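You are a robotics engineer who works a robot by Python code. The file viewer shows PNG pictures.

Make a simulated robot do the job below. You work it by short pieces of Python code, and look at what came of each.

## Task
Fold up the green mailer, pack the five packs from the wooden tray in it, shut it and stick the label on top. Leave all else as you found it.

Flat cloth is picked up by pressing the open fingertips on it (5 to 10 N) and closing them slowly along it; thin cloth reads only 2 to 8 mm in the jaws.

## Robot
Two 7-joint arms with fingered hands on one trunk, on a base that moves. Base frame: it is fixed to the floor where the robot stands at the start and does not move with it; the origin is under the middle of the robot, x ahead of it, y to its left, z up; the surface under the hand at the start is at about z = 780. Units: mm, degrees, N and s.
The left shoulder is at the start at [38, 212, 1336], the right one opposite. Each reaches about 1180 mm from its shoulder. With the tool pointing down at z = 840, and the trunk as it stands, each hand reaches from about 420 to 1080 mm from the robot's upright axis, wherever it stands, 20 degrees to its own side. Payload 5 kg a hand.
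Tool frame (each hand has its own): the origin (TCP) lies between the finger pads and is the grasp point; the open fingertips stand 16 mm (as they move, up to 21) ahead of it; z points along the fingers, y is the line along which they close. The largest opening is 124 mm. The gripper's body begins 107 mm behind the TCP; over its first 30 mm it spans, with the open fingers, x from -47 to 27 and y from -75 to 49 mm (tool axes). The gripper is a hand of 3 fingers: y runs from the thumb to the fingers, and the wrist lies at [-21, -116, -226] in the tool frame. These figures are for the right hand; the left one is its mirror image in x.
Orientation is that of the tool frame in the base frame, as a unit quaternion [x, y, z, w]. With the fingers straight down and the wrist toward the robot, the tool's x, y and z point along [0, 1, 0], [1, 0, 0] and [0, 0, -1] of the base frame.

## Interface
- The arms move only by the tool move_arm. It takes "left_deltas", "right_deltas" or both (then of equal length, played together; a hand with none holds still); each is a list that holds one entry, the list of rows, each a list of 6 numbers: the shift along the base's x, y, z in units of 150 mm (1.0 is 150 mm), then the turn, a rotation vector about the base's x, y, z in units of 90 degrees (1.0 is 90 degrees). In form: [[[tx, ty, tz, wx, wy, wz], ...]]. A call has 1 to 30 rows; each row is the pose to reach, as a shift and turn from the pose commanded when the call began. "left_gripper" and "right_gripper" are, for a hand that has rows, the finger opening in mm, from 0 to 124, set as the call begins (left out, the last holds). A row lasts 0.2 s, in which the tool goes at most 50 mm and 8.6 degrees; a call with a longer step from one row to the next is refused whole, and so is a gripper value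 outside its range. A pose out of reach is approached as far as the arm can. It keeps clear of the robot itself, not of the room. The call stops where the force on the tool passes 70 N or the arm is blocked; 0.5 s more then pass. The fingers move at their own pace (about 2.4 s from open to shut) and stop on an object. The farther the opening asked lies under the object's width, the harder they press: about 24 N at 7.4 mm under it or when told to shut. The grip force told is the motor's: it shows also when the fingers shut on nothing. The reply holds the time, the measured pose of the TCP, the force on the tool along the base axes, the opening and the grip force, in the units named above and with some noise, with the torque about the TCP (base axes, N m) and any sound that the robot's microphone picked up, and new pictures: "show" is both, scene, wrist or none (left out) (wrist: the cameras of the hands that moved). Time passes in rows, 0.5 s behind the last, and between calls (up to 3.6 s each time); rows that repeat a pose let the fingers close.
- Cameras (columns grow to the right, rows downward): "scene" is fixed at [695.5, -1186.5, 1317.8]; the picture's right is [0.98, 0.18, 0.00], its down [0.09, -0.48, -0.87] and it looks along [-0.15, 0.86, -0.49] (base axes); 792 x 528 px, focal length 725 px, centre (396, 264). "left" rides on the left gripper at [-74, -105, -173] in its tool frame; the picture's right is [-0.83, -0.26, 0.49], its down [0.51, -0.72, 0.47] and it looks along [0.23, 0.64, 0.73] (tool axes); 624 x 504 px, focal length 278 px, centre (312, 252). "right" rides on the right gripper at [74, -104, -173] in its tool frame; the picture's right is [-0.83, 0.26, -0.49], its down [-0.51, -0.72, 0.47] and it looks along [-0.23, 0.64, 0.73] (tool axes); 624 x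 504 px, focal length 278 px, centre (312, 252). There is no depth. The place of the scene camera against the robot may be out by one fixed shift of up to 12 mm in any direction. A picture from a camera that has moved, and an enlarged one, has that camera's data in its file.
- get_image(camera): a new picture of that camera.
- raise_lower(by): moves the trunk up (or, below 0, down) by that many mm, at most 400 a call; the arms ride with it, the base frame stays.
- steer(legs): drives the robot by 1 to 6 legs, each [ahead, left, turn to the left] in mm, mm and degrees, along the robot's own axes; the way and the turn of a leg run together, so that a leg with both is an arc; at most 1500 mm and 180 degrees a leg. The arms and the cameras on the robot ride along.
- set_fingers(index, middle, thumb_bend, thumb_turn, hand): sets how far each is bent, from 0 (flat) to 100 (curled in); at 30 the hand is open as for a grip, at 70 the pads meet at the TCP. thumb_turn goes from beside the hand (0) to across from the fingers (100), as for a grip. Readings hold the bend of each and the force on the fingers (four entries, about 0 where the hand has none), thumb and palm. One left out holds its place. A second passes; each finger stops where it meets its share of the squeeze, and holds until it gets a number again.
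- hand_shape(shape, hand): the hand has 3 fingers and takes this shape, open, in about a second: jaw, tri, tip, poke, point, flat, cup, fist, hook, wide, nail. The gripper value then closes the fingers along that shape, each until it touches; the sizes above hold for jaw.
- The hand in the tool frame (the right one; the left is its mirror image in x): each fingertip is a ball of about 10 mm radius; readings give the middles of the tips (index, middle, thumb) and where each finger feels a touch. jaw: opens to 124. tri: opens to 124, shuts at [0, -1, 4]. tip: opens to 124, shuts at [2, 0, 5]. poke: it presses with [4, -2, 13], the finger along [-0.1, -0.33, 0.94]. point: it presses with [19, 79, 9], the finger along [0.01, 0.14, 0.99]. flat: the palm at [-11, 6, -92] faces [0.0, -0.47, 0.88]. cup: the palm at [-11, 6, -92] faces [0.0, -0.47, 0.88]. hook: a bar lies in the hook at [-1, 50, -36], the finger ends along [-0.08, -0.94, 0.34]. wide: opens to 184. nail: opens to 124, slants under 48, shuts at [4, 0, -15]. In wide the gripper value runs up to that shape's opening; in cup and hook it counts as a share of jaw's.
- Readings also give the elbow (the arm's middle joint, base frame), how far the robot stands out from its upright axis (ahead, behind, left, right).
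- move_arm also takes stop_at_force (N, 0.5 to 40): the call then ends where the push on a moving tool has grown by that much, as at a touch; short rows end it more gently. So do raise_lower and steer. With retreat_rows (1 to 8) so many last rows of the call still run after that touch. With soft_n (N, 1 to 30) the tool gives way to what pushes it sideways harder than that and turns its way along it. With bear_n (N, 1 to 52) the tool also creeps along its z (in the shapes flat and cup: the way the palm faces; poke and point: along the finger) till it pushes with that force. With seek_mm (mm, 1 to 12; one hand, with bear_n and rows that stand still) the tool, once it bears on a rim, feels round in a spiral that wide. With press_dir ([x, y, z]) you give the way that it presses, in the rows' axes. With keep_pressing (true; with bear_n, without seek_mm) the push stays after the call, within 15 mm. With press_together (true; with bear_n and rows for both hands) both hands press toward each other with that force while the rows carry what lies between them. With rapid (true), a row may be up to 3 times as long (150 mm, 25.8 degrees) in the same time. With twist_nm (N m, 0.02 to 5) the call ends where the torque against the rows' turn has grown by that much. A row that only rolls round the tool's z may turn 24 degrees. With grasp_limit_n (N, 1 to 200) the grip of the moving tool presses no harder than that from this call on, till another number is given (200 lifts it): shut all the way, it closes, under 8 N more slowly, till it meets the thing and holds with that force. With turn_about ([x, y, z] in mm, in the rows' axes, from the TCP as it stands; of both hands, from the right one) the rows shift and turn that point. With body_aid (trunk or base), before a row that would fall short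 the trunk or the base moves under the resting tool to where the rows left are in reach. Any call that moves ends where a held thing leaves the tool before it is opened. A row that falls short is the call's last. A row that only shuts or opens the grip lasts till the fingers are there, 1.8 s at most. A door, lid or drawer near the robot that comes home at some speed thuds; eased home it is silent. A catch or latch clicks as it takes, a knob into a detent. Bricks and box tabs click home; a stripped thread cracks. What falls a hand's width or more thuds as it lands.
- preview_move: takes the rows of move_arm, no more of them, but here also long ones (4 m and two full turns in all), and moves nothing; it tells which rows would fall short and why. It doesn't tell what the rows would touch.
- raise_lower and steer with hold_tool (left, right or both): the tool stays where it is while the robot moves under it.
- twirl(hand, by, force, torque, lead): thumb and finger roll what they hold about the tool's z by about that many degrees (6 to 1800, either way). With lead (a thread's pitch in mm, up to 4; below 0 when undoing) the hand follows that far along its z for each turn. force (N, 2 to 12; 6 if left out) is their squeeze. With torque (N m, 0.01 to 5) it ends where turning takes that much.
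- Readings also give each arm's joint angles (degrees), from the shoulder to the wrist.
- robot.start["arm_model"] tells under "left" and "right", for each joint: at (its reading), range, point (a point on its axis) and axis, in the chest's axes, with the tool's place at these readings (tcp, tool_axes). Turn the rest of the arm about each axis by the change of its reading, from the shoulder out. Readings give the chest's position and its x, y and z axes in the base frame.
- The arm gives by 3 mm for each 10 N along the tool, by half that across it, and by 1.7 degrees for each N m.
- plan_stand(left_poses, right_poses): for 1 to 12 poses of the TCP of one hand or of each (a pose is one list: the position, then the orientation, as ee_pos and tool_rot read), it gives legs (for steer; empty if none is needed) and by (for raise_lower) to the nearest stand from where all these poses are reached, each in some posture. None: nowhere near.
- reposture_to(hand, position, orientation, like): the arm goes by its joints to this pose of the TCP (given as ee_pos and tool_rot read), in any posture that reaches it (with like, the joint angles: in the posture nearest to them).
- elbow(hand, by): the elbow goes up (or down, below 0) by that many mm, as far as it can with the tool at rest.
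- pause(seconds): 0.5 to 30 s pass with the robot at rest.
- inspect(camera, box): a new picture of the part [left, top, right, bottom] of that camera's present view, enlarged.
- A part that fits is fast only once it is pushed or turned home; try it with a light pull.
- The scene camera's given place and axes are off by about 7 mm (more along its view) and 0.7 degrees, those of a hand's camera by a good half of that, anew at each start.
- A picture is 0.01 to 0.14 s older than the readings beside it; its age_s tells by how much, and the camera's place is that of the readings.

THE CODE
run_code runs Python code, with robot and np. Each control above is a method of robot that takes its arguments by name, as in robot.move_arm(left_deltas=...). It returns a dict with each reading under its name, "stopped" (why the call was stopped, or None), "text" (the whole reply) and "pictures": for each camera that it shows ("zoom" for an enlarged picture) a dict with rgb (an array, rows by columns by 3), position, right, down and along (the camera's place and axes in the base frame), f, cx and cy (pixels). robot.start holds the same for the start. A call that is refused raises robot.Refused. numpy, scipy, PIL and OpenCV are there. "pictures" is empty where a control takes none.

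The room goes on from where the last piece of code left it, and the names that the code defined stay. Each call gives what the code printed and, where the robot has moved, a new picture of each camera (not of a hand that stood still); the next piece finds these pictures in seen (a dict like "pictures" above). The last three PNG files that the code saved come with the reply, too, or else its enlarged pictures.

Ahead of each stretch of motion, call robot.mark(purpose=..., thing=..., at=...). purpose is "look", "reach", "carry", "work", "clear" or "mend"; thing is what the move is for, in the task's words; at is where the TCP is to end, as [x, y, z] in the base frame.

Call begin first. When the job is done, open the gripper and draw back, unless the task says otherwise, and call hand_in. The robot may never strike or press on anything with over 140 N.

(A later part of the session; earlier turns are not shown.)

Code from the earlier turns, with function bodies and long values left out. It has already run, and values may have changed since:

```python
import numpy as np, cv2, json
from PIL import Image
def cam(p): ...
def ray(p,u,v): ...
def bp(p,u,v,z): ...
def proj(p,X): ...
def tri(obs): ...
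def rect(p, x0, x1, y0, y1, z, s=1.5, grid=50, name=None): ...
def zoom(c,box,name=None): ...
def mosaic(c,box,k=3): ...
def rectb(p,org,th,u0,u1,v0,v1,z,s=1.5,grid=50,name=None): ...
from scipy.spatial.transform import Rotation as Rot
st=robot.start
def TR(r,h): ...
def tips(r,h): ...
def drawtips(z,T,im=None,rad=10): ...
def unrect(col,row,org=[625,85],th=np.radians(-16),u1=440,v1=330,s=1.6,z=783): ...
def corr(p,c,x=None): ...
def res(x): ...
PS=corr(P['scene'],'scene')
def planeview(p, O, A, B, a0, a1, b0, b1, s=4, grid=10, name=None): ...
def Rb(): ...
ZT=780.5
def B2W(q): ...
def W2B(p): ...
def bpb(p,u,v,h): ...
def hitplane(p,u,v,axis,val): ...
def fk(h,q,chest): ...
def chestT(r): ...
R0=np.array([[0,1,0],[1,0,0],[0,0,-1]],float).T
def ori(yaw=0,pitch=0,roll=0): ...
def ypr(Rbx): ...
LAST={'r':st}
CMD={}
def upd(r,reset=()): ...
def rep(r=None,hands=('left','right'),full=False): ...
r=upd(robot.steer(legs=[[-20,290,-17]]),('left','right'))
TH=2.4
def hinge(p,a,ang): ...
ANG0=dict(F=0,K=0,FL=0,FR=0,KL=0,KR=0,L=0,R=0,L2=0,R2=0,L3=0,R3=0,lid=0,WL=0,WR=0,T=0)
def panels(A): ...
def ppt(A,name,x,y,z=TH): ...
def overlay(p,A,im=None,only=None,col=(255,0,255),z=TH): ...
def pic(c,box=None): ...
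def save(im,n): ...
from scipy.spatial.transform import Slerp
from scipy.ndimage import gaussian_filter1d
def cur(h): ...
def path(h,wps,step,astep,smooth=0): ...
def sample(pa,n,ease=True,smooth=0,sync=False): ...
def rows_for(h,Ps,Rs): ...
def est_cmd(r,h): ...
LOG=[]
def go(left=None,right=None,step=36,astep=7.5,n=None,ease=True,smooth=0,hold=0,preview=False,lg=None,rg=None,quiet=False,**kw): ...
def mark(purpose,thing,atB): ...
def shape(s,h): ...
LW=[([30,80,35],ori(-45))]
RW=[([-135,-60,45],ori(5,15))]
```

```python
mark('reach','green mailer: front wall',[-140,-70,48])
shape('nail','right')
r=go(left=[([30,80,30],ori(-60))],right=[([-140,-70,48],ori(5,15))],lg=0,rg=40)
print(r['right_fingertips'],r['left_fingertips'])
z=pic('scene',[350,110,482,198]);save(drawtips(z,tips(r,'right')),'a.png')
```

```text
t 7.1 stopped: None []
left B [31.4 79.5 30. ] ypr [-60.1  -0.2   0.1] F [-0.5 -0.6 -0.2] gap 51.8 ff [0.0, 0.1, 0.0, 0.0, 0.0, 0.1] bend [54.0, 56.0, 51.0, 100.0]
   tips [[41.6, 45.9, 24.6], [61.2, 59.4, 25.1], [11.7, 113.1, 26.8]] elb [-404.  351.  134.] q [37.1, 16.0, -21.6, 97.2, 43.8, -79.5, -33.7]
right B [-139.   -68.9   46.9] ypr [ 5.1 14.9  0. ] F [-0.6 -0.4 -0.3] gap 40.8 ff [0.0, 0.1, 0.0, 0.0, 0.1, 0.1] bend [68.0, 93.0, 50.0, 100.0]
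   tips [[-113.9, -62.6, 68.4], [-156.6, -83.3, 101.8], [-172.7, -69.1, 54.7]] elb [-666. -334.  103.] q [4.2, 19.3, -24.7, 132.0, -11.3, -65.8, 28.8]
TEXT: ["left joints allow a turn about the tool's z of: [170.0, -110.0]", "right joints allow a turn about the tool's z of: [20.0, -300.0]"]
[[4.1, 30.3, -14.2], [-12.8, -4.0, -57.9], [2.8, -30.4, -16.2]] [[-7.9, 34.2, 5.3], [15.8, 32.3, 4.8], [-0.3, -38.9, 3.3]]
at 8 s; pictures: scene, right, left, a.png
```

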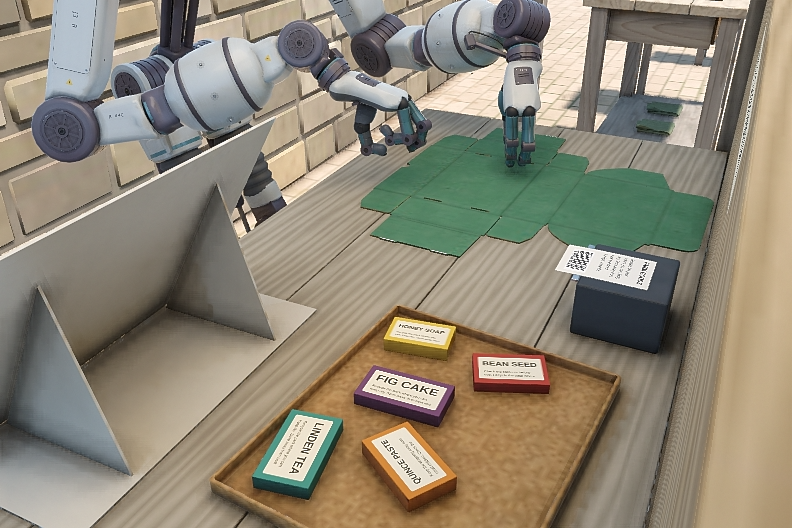

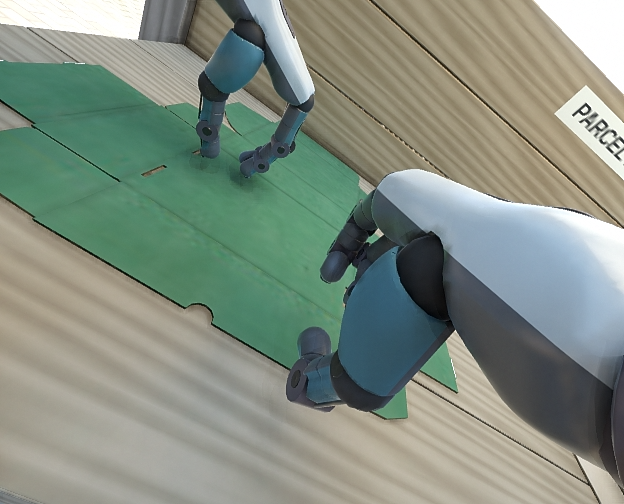

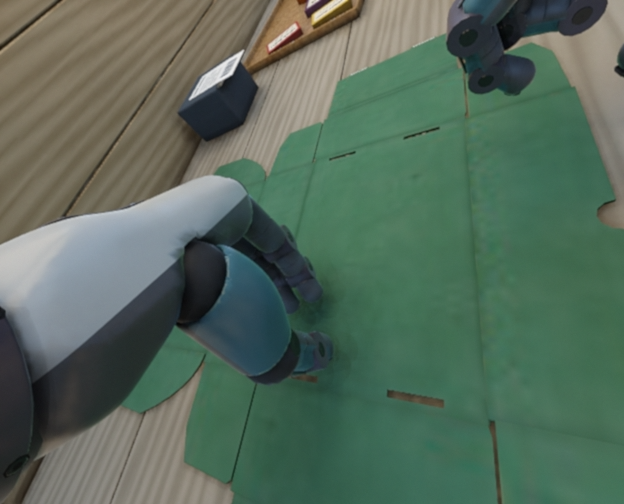

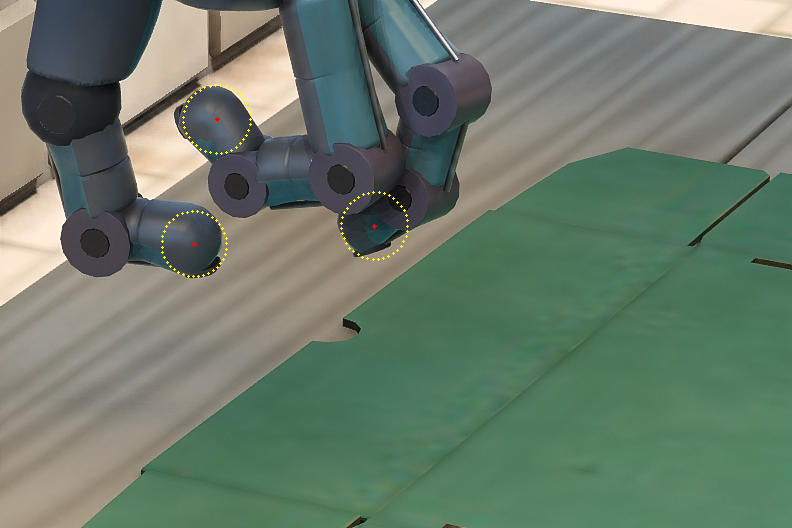

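```python
r=LAST['r'];p,R=TR(r,'right')
z=pic('scene',[345,110,477,198])
T=tips(r,'right')[2]
im=planeview(z,T-R[:,0]*8,Rb()[:,0],[0,0,1],-50,70,-25,55,8,10,'a.png')
z=zoom('right',[270,315,374,420],'b.png')
z=zoom('left',[430,0,624,130],'c.png')
```

```text
at 8 s; pictures: a.png, b.png, c.png
```

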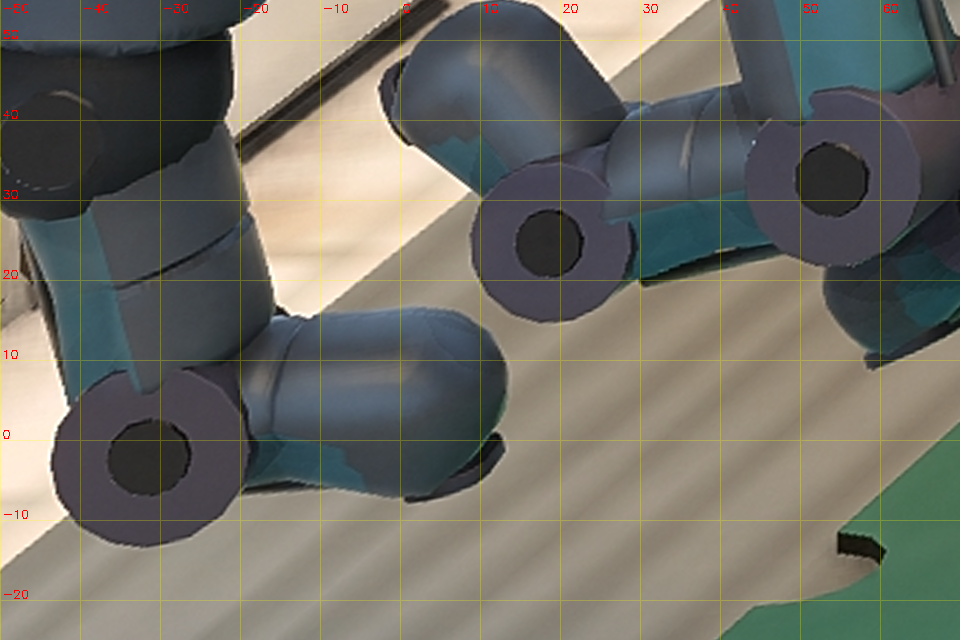

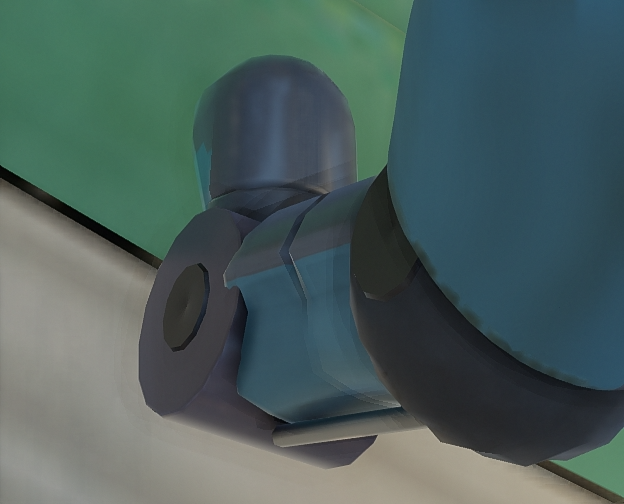

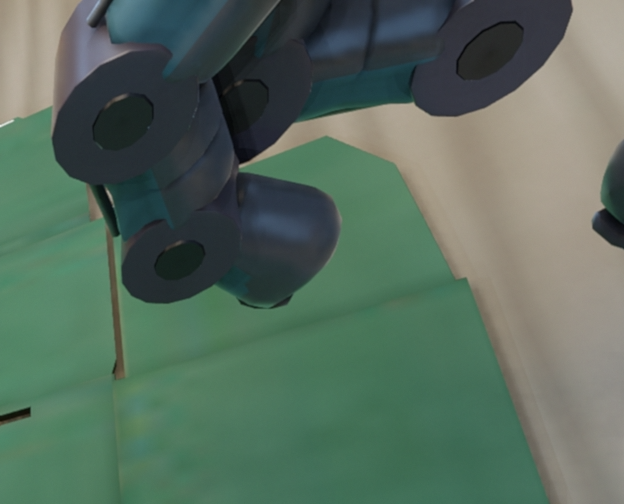

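```python
mark('reach','green mailer: front wall',[-128,-70,30])
r=go(left=[([30,80,21],None)],right=[([-128,-70,30],None)],rg=78,n=4)
mark('work','green mailer: hold its floor down',[30,80,17])
r=go(left=[([30,80,21],None)],n=4,bear_n=8,keep_pressing=True)
rep();print(r['right_fingertips'],r['left_fingertips'])
p,R=TR(r,'right')
z=pic('scene',[345,120,477,208])
T=tips(r,'right')[2]
im=planeview(z,T,Rb()[:,0],[0,0,1],-50,70,-25,55,8,10,'a.png')
```

```text
t 9.8 stopped: None []
left B [29.5 79.9 21.5] ypr [-60.1  -0.1   0.2] F [-1.2  0.7 -0.9] gap 0.0 ff [0.0, 0.0, 0.1, 0.1, 0.0, 0.0] bend [70.0, 72.0, 70.0, 100.0]
   tips [[25.3, 70.7, 15.6], [44.8, 84.9, 18.8], [27.0, 85.8, 18.9]] elb [-407.  353.  133.] q [36.5, 16.2, -21.6, 96.8, 43.8, -78.6, -34.2]
right B [-128.2  -71.2   30.5] ypr [ 5.1 15.   0.1] F [0.8 0.5 0.5] gap 74.7 ff [0.0, 0.0, 0.0, 0.0, 0.0, 0.0] bend [45.0, 93.0, 45.0, 99.0]
   tips [[-80.8, -66.5, 39.0], [-145.9, -85.7, 85.4], [-175.3, -73.2, 14.1]] elb [-661. -329.  100.] q [4.8, 19.1, -24.5, 129.0, -11.1, -63.4, 29.0]
TEXT: ["left joints allow a turn about the tool's z of: [170.0, -90.0]", "right joints allow a turn about the tool's z of: [20.0, -300.0]"]
t 11.3 stopped: None []
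left B [30.3 80.  18. ] ypr [-60.    0.1   0.2] F [2.5 0.3 9.7] gap 0.0 ff [0.1, 0.1, 0.1, 0.0, 0.1, 0.0] bend [71.0, 72.0, 70.0, 100.0]
   tips [[26.0, 72.2, 13.2], [44.8, 86.3, 15.8], [28.6, 85.1, 16.3]] elb [-406.  354.  129.] q [36.4, 16.1, -21.6, 96.3, 44.0, -78.0, -34.6]
TEXT: ["left joints allow a turn about the tool's z of: [170.0, -90.0]"]
t 11.3 stopped: None []
left B [30.3 80.  18. ] ypr [-60.    0.1   0.2] F [2.5 0.3 9.7] gap 0.0 ff [0.1, 0.1, 0.1, 0.0, 0.1, 0.0] bend [71.0, 72.0, 70.0, 100.0]
   tips [[26.0, 72.2, 13.2], [44.8, 86.3, 15.8], [28.6, 85.1, 16.3]] elb [-406.  354.  129.] q [36.4, 16.1, -21.6, 96.3, 44.0, -78.0, -34.6]
right B [-129.9  -71.3   29.2] ypr [ 5.1 15.   0.1] F [-0.2  0.4  0.5] gap 75.0 ff [0.1, 0.1, 0.0, 0.0, 0.1, 0.0] bend [45.0, 93.0, 45.0, 99.0]
   tips [[-82.5, -66.5, 37.7], [-147.5, -85.8, 84.1], [-176.6, -74.5, 12.3]] elb [-661. -329.  100.] q [4.7, 19.1, -24.5, 128.9, -11.1, -63.3, 29.1]
[[0.5, 48.2, 4.1], [-12.8, -4.0, -57.9], [0.9, -49.6, 4.2]] [[-7.6, 4.6, 4.8], [15.7, 1.8, 2.3], [1.1, -5.3, 1.7]]
at 12 s; pictures: scene, right, left, a.png
```

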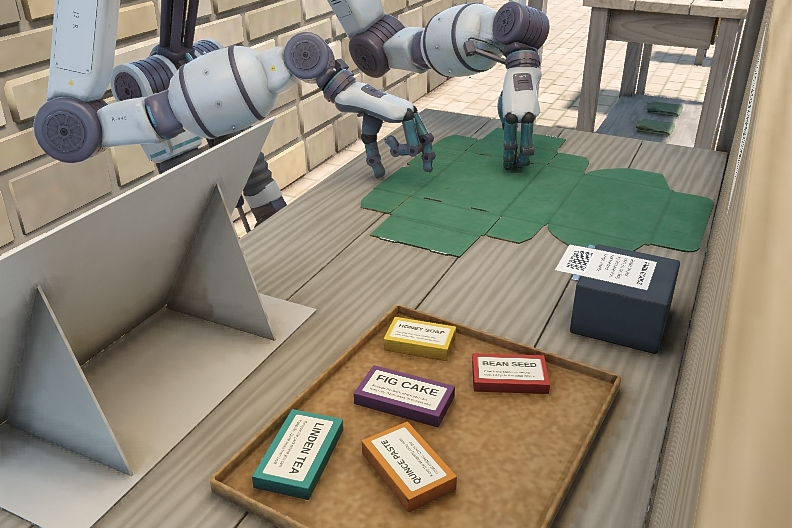

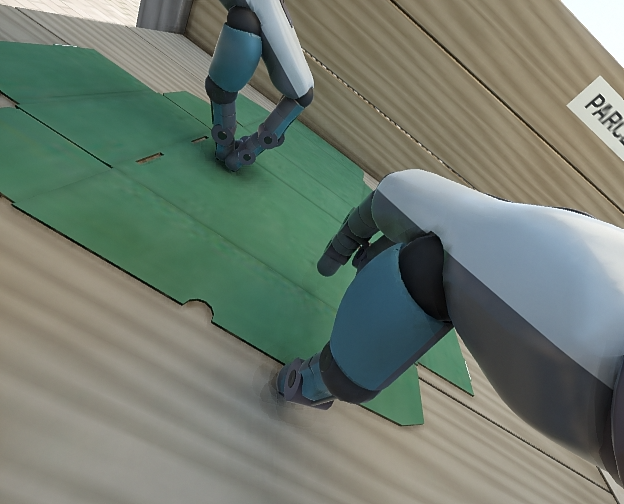

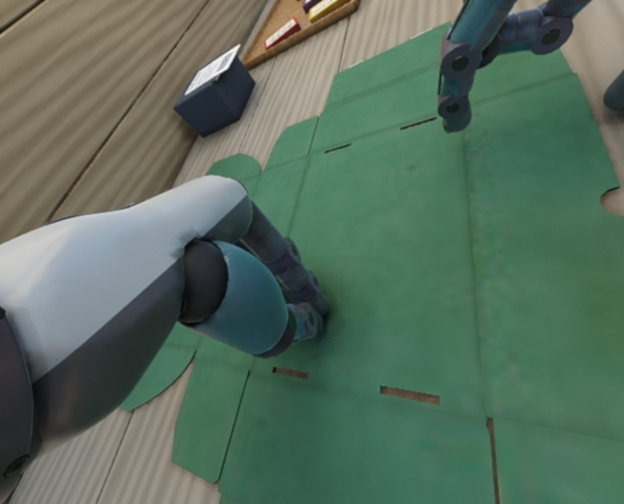

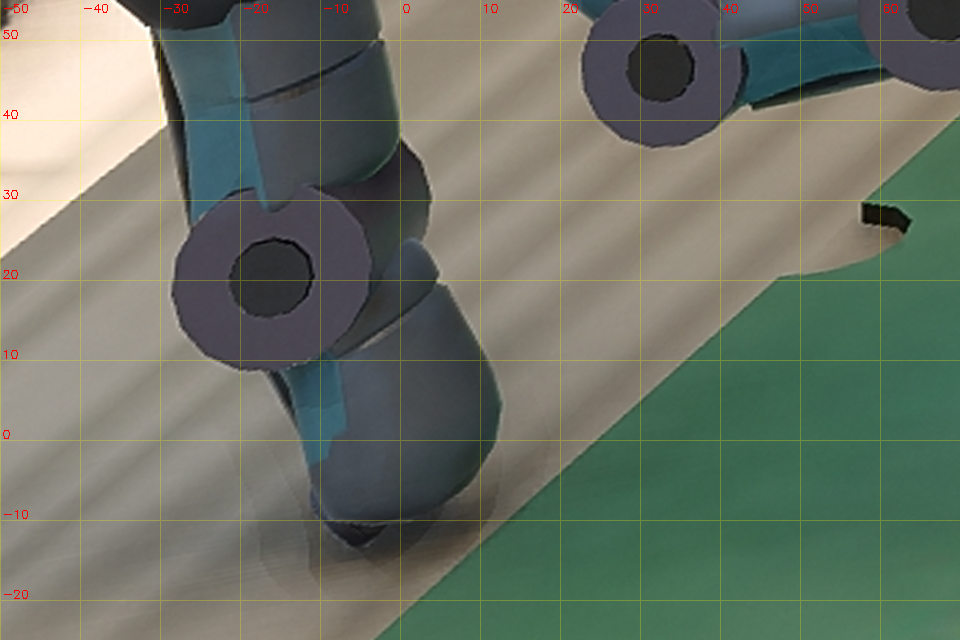

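```python
def at(X,R,tip): return (np.array(X,float)-R@np.array(tip,float),R)
def ft(h,i): return np.array(LAST['r'][h+'_fingertips'][i],float)
def fingers(h,**kw):
    r=upd(robot.set_fingers(hand=h,**kw));print(r[h+'_bend'],r[h+'_fingertips'],r[h+'_finger forces'],r['stopped']);return r
mark('reach','green mailer: front wall',[-148,-70,-8])
r=go(right=[at([-180,-70,41],ori(3,2),[2.8,-32.4,-16])],rg=44,n=5)
print(r['right_fingertips'])
r=fingers('right',index=93)
r=go(right=[at([-180,-70,17],ori(0,-8),ft('right',2))],n=4)
z=pic('scene',[345,120,477,208])
T=tips(r,'right')[2]
im=planeview(z,T,Rb()[:,0],[0,0,1],-50,90,-25,55,7,10,'a.png')
```

```text
t 14.5 stopped: None []
right B [-146.   -74.4   28. ] ypr [3.1 2.  0.1] F [-0.7 -0.1 -0.1] gap 42.0 ff [0.0, 0.1, 0.1, 0.0, 0.0, 0.1] bend [68.0, 93.0, 46.0, 100.0]
   tips [[-116.6, -68.7, 43.9], [-152.5, -87.8, 84.9], [-178.9, -73.3, 42.2]] elb [-626. -318.   94.] q [9.4, 17.1, -23.9, 129.2, -4.0, -80.2, 26.4]
TEXT: ["right joints allow a turn about the tool's z of: [40.0, -280.0]"]
[[4.1, 30.1, -14.9], [-13.0, -5.3, -57.1], [2.9, -32.3, -15.3]]
[80.0, 93.0, 48.0, 100.0] [[10.6, 1.4, -27.9], [-13.8, -3.8, -55.8], [3.3, -32.9, -15.7]] [0.0, 0.1, 0.0, 0.1, 0.0, 0.0] None
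t 17.6 stopped: None []
right B [-149.5  -74.2   -3.8] ypr [ 0.2 -8.   0.2] F [-0.2  0.4  0. ] gap 26.8 ff [0.0, 0.0, 0.0, 0.0, 0.0, 0.0] bend [93.0, 93.0, 47.0, 100.0]
   tips [[-159.1, -67.3, 52.7], [-145.4, -88.2, 51.9], [-179.9, -71.0, 16.3]] elb [-600. -293.   88.] q [12.4, 14.4, -22.9, 124.0, -0.6, -88.4, 26.4]
TEXT: ["right joints allow a turn about the tool's z of: [90.0, -250.0]"]
at 18 s; pictures: scene, right, a.png
```

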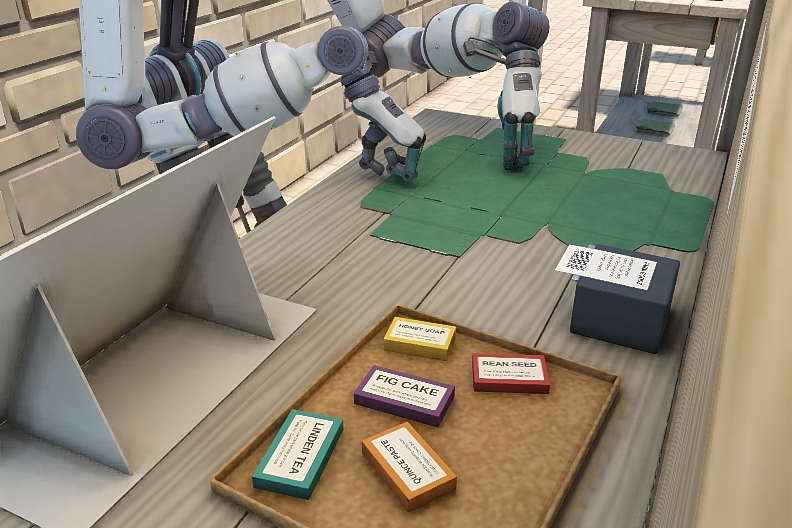

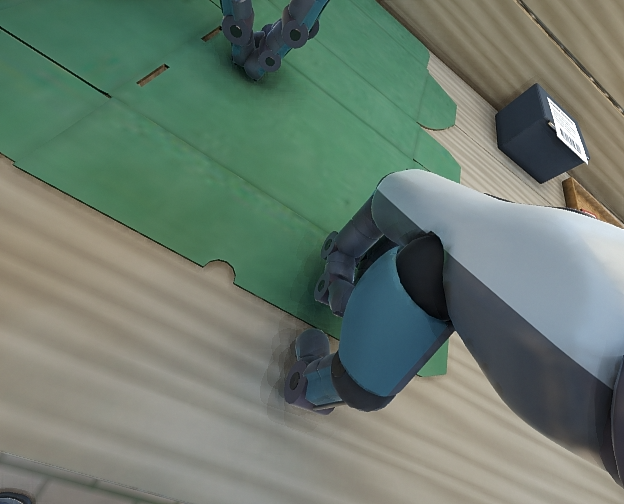

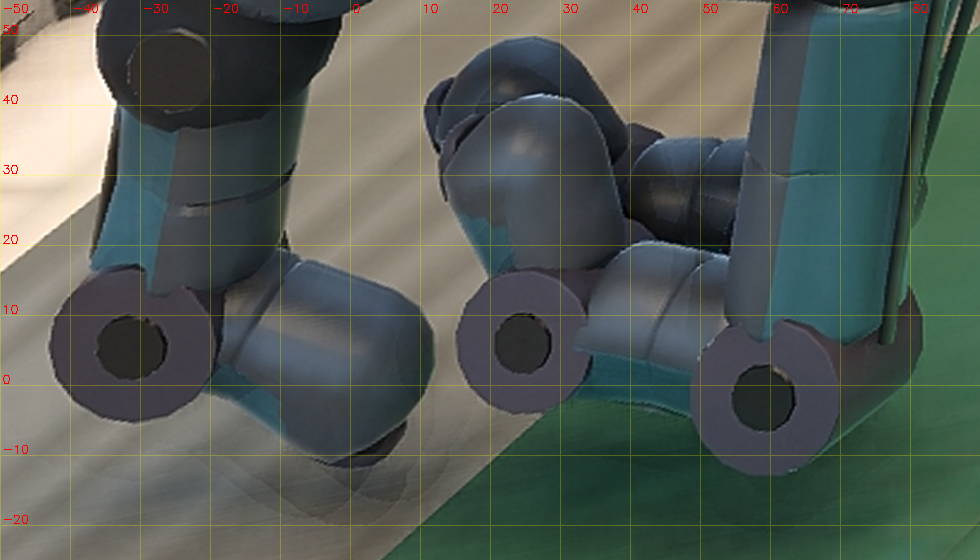

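```python
def rel(h,d,R=None):
    p,R0_=cur(h);return (p+np.array(d,float),R0_ if R is None else R)
def side(h='right',i=2,name='a.png',a=(-50,90,-25,55),s=7,A=None):
    T=tips(LAST['r'],h)[i];uv=proj(PS,T);l=int(np.clip(uv[0]-50,0,660));t=int(np.clip(uv[1]-50,0,440))
    z=pic('scene',[l,t,l+132,t+88]);return planeview(z,T,Rb()[:,0] if A is None else A,[0,0,1],*a,s,10,name)
mark('work','green mailer: get under the front wall',[-138,-74,-10])
r=go(right=[rel('right',[3,0,-4])],n=2,ease=False)
r=go(right=[rel('right',[0,0,0])],n=3,bear_n=3,press_dir=[0,0,-1])
r=go(right=[rel('right',[16,0,0])],n=8,ease=False,stop_at_force=6)
side();zoom('right',[250,300,374,400],'b.png');
```

```text
t 20.1 stopped: None []
right B [-146.9  -75.5   -6.3] ypr [ 0.2 -8.   0.2] F [ 0.   0.2 -0.5] gap 26.8 ff [0.1, 0.1, 0.0, 0.1, 0.0, 0.0] bend [93.0, 93.0, 47.0, 100.0]
   tips [[-156.5, -68.6, 50.2], [-142.8, -89.5, 49.4], [-177.3, -72.4, 13.8]] elb [-600. -293.   88.] q [12.5, 14.4, -22.8, 123.4, -0.5, -87.8, 26.3]
TEXT: ["right joints allow a turn about the tool's z of: [90.0, -250.0]"]
t 21.3 stopped: None []
right B [-146.1  -75.3   -8.8] ypr [ 0.2 -8.   0.2] F [ 0.2 -0.9  1.7] gap 26.3 ff [0.0, 0.1, 0.0, 0.0, 1.3, 0.0] bend [93.0, 93.0, 47.0, 100.0]
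   tips [[-155.8, -68.4, 47.7], [-142.1, -89.3, 46.9], [-176.5, -72.1, 11.3]] elb [-600. -293.   88.] q [12.4, 14.4, -22.8, 123.1, -0.6, -87.4, 26.4]
TEXT: ["right joints allow a turn about the tool's z of: [90.0, -250.0]"]
t 23.7 stopped: stopped in row 8 (right hand): the force on the tool changed by as much as was asked; the commanded pose now lies on the row's line, as far along as the tool got []
right B [-135.4  -75.1   -8.3] ypr [ 0.2 -8.   0.2] F [ 0.1 -0.4  1.4] gap 26.7 ff [0.0, 0.0, 0.1, 0.0, 1.2, 0.0] bend [93.0, 93.0, 47.0, 100.0]
   tips [[-145.0, -68.3, 48.2], [-131.4, -89.1, 47.4], [-165.8, -72.0, 11.8]] elb [-591. -291.   87.] q [13.6, 14.1, -22.6, 121.9, -0.2, -87.4, 26.0]
TEXT: ["right joints allow a turn about the tool's z of: [90.0, -250.0]", "stopped in row 8 (right hand): the force on the tool changed by as much as was asked; the commanded pose now lies on the row's line, as far along as the tool got"]
at 26 s; pictures: scene, right, a.png, b.png
```

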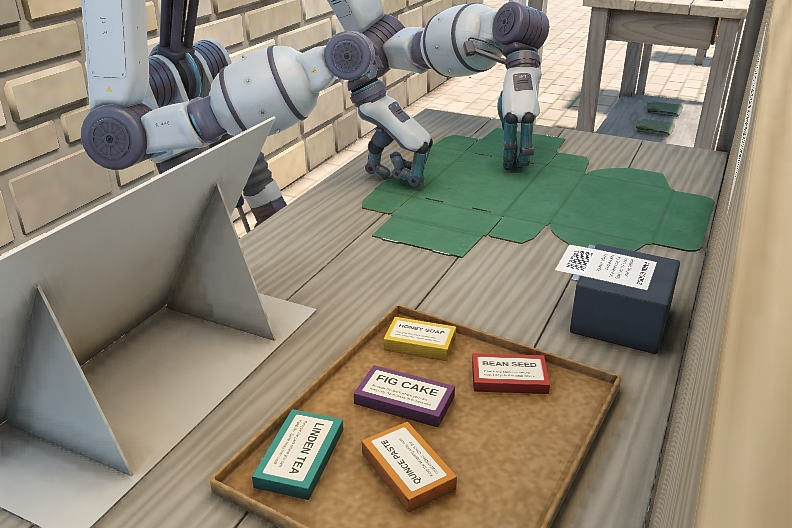

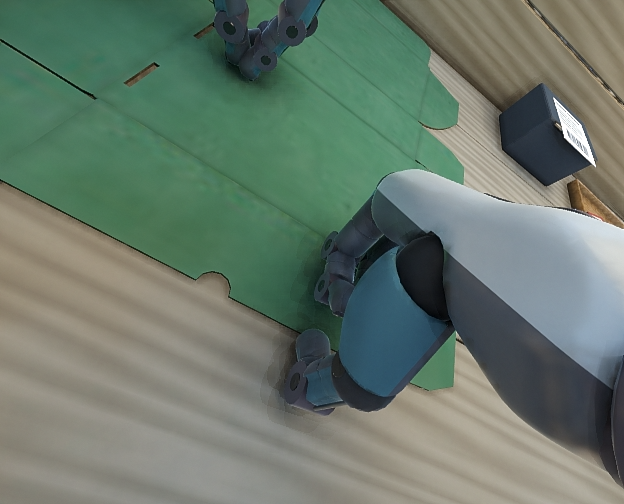

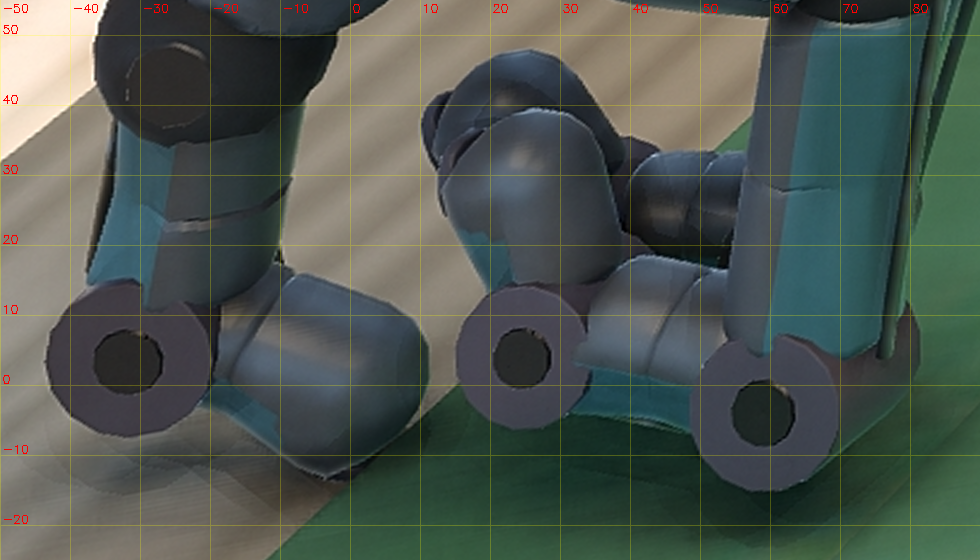

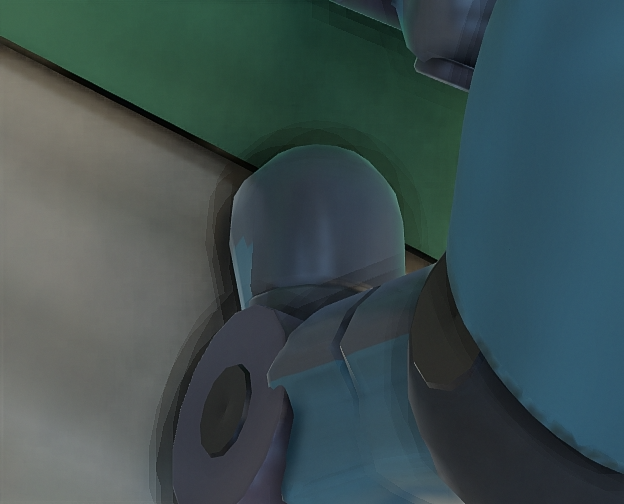

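```python
save(overlay(pic('scene',[350,110,730,290]),{}),'a.png')
save(np.hstack([overlay(pic('left',[250,0,624,504]),{}),overlay(pic('right',[0,0,480,400]),{})]),'b.png')
r=robot.get_image(camera='left');print(r['text'][:300])
rep(LAST['r'])
```

```text
taken
t 23.7 stopped: stopped in row 8 (right hand): the force on the tool changed by as much as was asked; the commanded pose now lies on the row's line, as far along as the tool got []
left B [30.  79.9 18. ] ypr [-60.1   0.1   0.2] F [1.5 0.2 7.3] gap 0.0 ff [0.1, 0.0, 0.1, 0.1, 0.0, 0.1] bend [71.0, 72.0, 70.0, 100.0]
   tips [[25.7, 72.1, 13.2], [44.5, 86.2, 15.8], [28.3, 85.1, 16.3]] elb [-408.  355.  133.] q [36.4, 16.1, -21.6, 96.4, 44.0, -78.1, -34.6]
right B [-135.4  -75.1   -8.3] ypr [ 0.2 -8.   0.2] F [ 0.1 -0.4  1.4] gap 26.7 ff [0.0, 0.0, 0.1, 0.0, 1.2, 0.0] bend [93.0, 93.0, 47.0, 100.0]
   tips [[-145.0, -68.3, 48.2], [-131.4, -89.1, 47.4], [-165.8, -72.0, 11.8]] elb [-591. -291.   87.] q [13.6, 14.1, -22.6, 121.9, -0.2, -87.4, 26.0]
at 30 s; pictures: a.png, b.png
```

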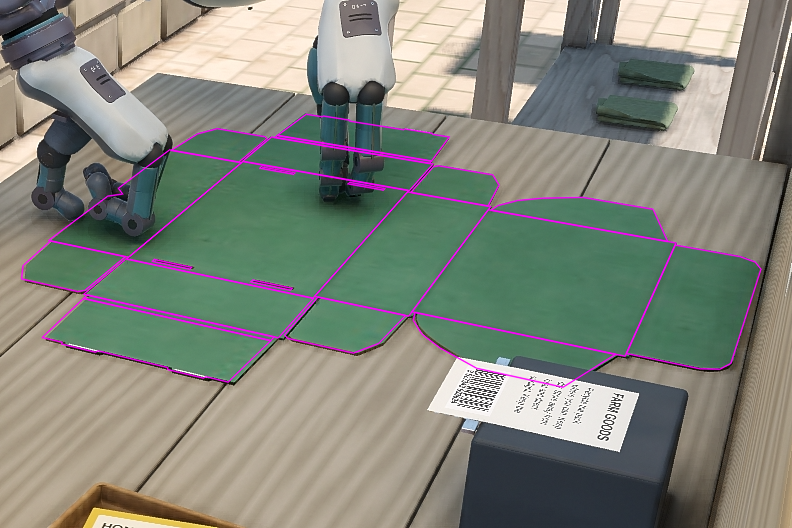

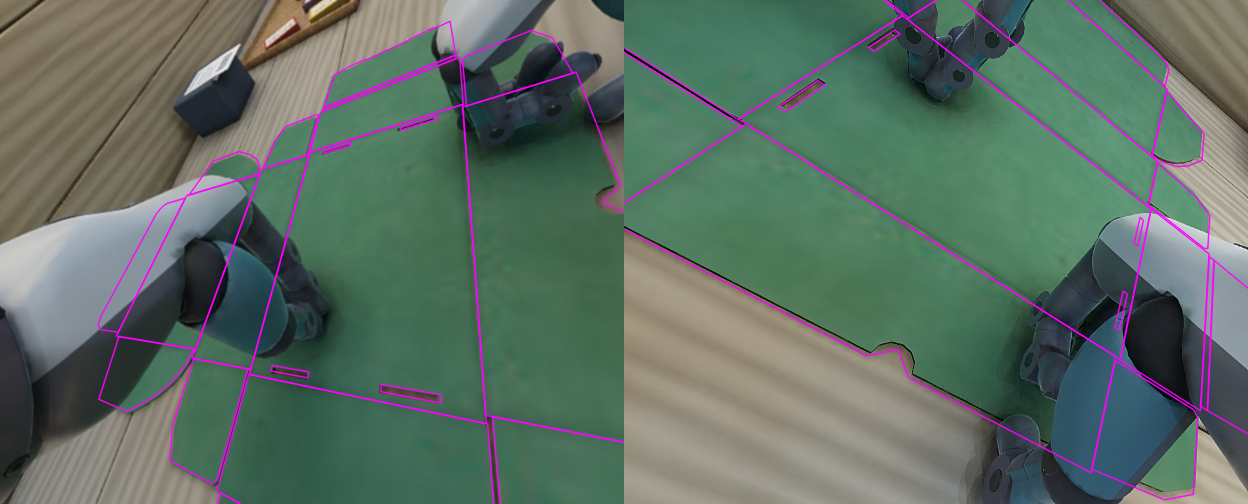

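```python
print(LAST['r']['text'])
zoom('scene',[640,170,772,258],'a.png');zoom('left',[520,30,624,114],'b.png');
```

```text
time_s: 23.7
left_ee_pos: [679.5, 150.5, 798.5]
left_tool_rot: [0.994, 0.113, 0.002, 0.001]
left_force: [1.5, -0.2, 7.3]
left_still pressing with: 8
left_wrist_torque: [-0.11, 0.12, -0.01]
left_finger_gap: 0.0
left_finger_force: 24.4
left_shape: jaw
left_bend: [71.0, 72.0, 70.0, 100.0]
left_finger forces: [0.1, 0.0, 0.1, 0.1, 0.0, 0.1]
left_fingertips: [[-7.6, 4.6, 4.8], [15.7, 1.8, 2.3], [1.1, -5.3, 1.7]]
left_joint angles: [36.4, 16.1, -21.6, 96.4, 44.0, -78.1, -34.6]
left_elbow: [340.4, 541.5, 913.7]
right_ee_pos: [476.1, 50.4, 772.2]
right_tool_rot: [0.801, 0.595, -0.04, -0.057]
right_force: [0.0, -0.4, 1.4]
right_wrist_torque: [-0.01, 0.03, 0.05]
right_finger_gap: 26.7
right_finger_force: 1.1
right_shape: fingers
right_bend: [93.0, 93.0, 47.0, 100.0]
right_finger forces: [0.0, 0.0, 0.1, 0.0, 1.2, 0.0]
right_fingertips: [[7.1, -17.4, -54.6], [-13.8, -3.8, -55.8], [3.3, -32.9, -15.7]]
right_touch: [-, -, [-1.8, -25.1, -5.6]]
right_joint angles: [13.6, 14.1, -22.6, 121.9, -0.2, -87.4, 26.0]
right_elbow: [-22.8, -23.0, 867.8]
right joints allow a turn about the tool's z of: [90.0, -250.0]
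trunk travel left (down, up): [-520.0, 44.0]
robot x, y, heading: [25.6, 289.4, -17.5]
stands out: [721.0, 260.0, 415.0, 395.0]
chest position: [42.5, 286.1, 1341.9]
chest axes: [[0.9167, -0.286, -0.279], [0.2978, 0.9546, 0.0], [0.2663, -0.0831, 0.9603]]
stopped in row 8 (right hand): the force on the tool changed by as much as was asked; the commanded pose now lies on the row's line, as far along as the tool got
at 33 s; pictures: a.png, b.png
```

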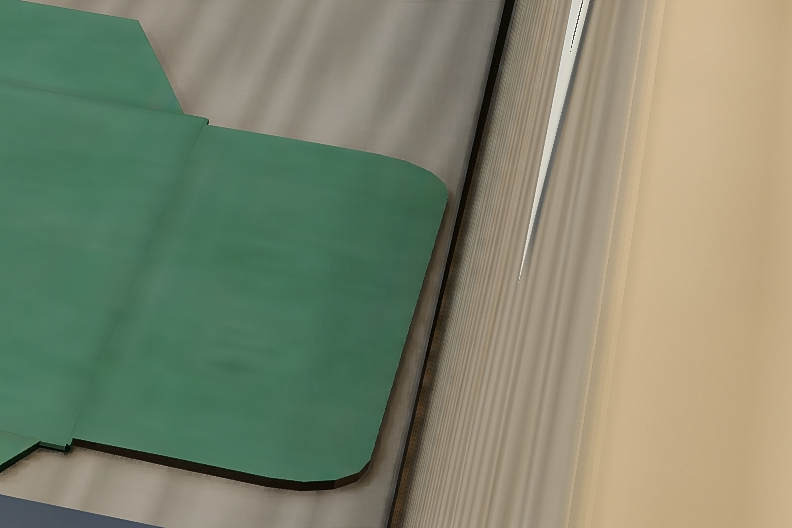

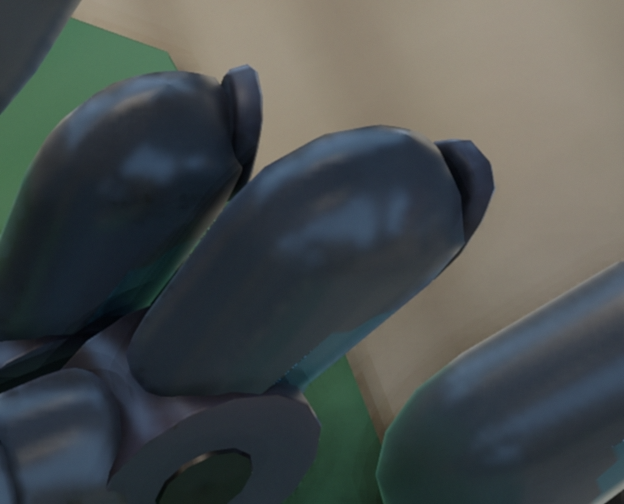

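```python
r=go(right=[rel('right',[12,0,0])],n=10,ease=False,bear_n=4,press_dir=[0,0,-1],stop_at_force=9)
print(r['right_touch']);rep(r,['left'])
side();zoom('right',[150,220,374,400],'b.png');save(overlay(pic('scene',[350,110,730,290]),{}),'c.png')
```

```text
t 37.6 stopped: None []
right B [-124.7  -74.8   -8.5] ypr [ 0.2 -8.1  0.3] F [-5.7 -1.7  1.9] gap 27.7 ff [0.0, 0.0, 0.1, 0.1, 7.3, 0.0] bend [93.0, 93.0, 45.0, 100.0]
   tips [[-134.3, -68.0, 48.0], [-120.6, -88.9, 47.2], [-156.7, -72.2, 11.9]] elb [-581. -290.   87.] q [14.8, 13.7, -22.5, 120.7, 0.2, -87.5, 25.7]
TEXT: ["right joints allow a turn about the tool's z of: [90.0, -240.0]"]
[None, None, [-2.2, -27.0, -4.6]]
t 37.6 stopped: None []
left B [30.6 80.3 18. ] ypr [-60.    0.3   0.3] F [2.9 1.3 8.1] gap 0.0 ff [0.1, 0.0, 0.0, 0.0, 0.1, 0.0] bend [71.0, 72.0, 70.0, 100.0]
   tips [[26.4, 72.5, 13.2], [45.1, 86.6, 15.8], [28.9, 85.5, 16.3]] elb [-408.  355.  133.] q [36.4, 16.1, -21.6, 96.3, 43.9, -78.0, -34.6]
at 40 s; pictures: scene, right, a.png, b.png, c.png
```

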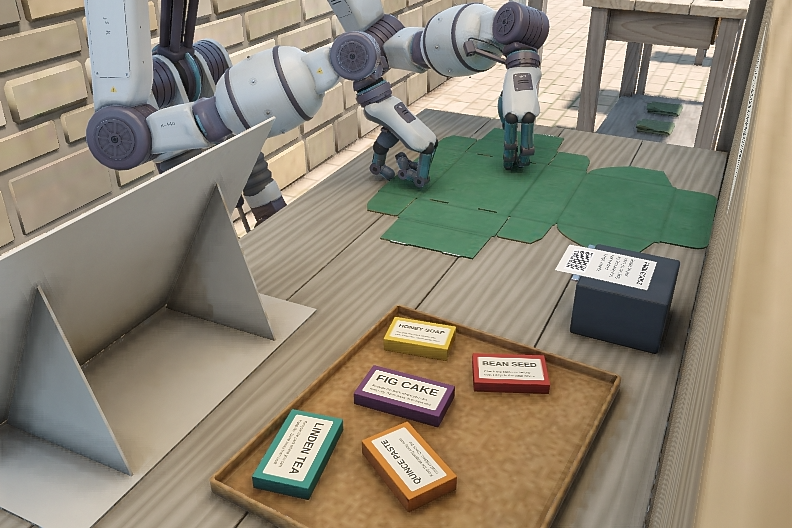

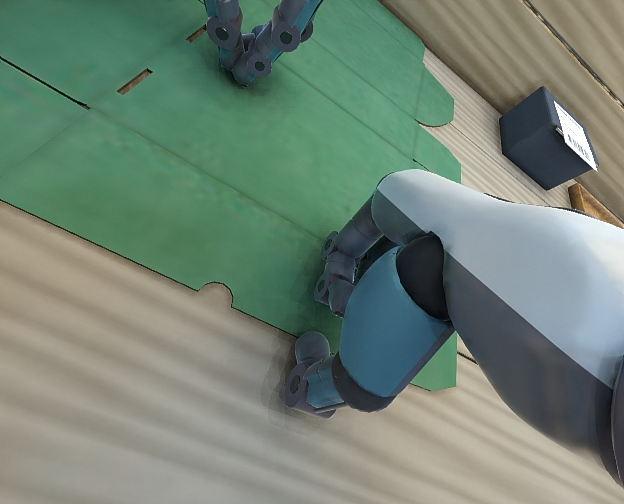

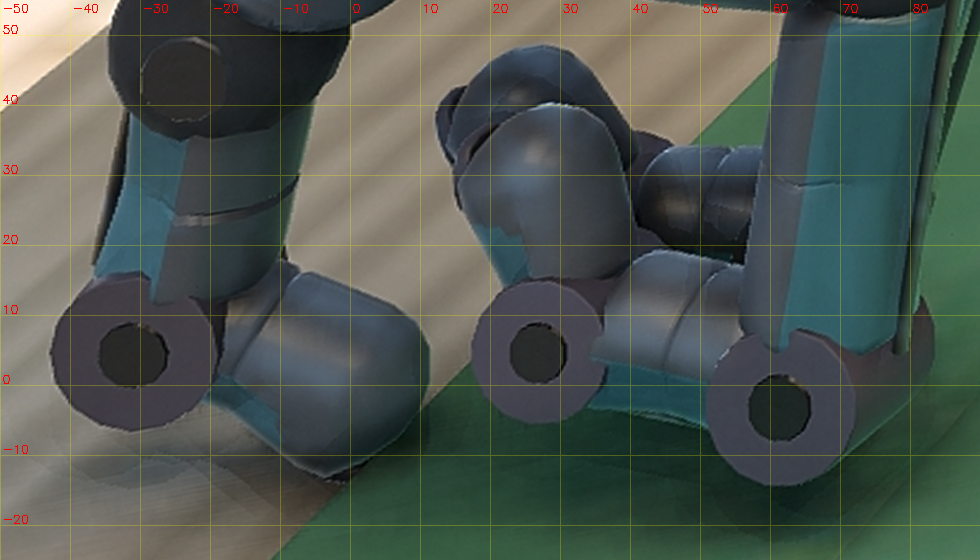

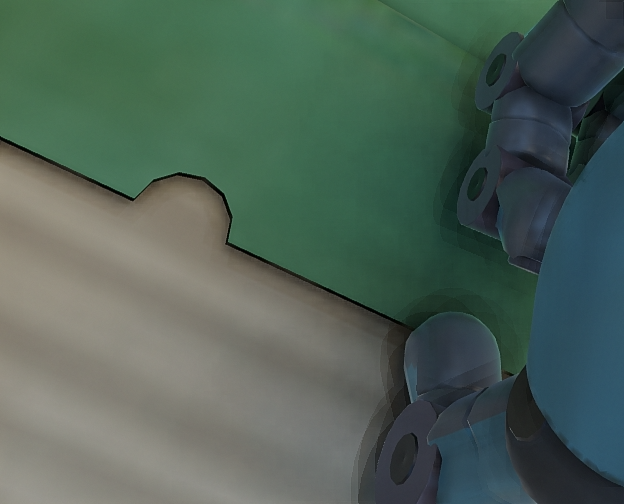

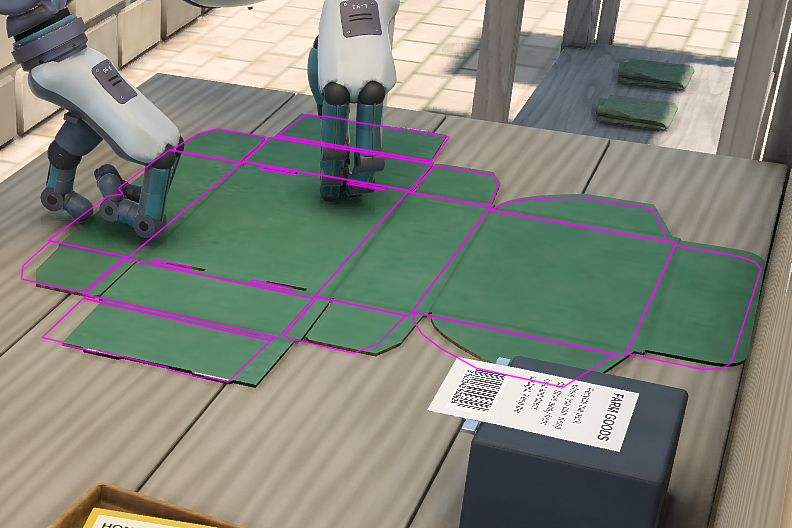

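```python
mark('work','green mailer: raise the front wall',[-122,-75,10])
r=go(right=[rel('right',[1.5,0,16])],n=8,ease=False,bear_n=6,press_dir=[1,0,0])
print(r.get('right_touch'));rep(r,['left'])
side();zoom('right',[150,220,374,400],'b.png');
```

```text
t 43.4 stopped: None []
right B [-117.8  -74.6    5.7] ypr [ 0.2 -8.   0.2] F [0.2 0.4 0.7] gap 26.7 ff [0.0, 0.0, 0.0, 0.0, 0.0, 0.0] bend [93.0, 93.0, 47.0, 100.0]
   tips [[-127.4, -67.7, 62.2], [-113.8, -88.6, 61.4], [-148.6, -71.5, 26.0]] elb [-570. -285.   87.] q [16.2, 13.4, -22.2, 121.4, 0.6, -89.5, 25.4]
TEXT: ["right joints allow a turn about the tool's z of: [90.0, -240.0]"]
None
t 43.4 stopped: None []
left B [30.5 80.2 18. ] ypr [-60.    0.2   0.3] F [ 2.3 -0.3  8. ] gap 0.0 ff [0.1, 0.0, 0.1, 0.0, 0.0, 0.0] bend [71.0, 72.0, 70.0, 100.0]
   tips [[26.2, 72.4, 13.2], [45.0, 86.5, 15.8], [28.8, 85.3, 16.3]] elb [-408.  355.  133.] q [36.4, 16.1, -21.6, 96.4, 44.0, -78.0, -34.5]
at 45 s; pictures: scene, right, a.png, b.png
```

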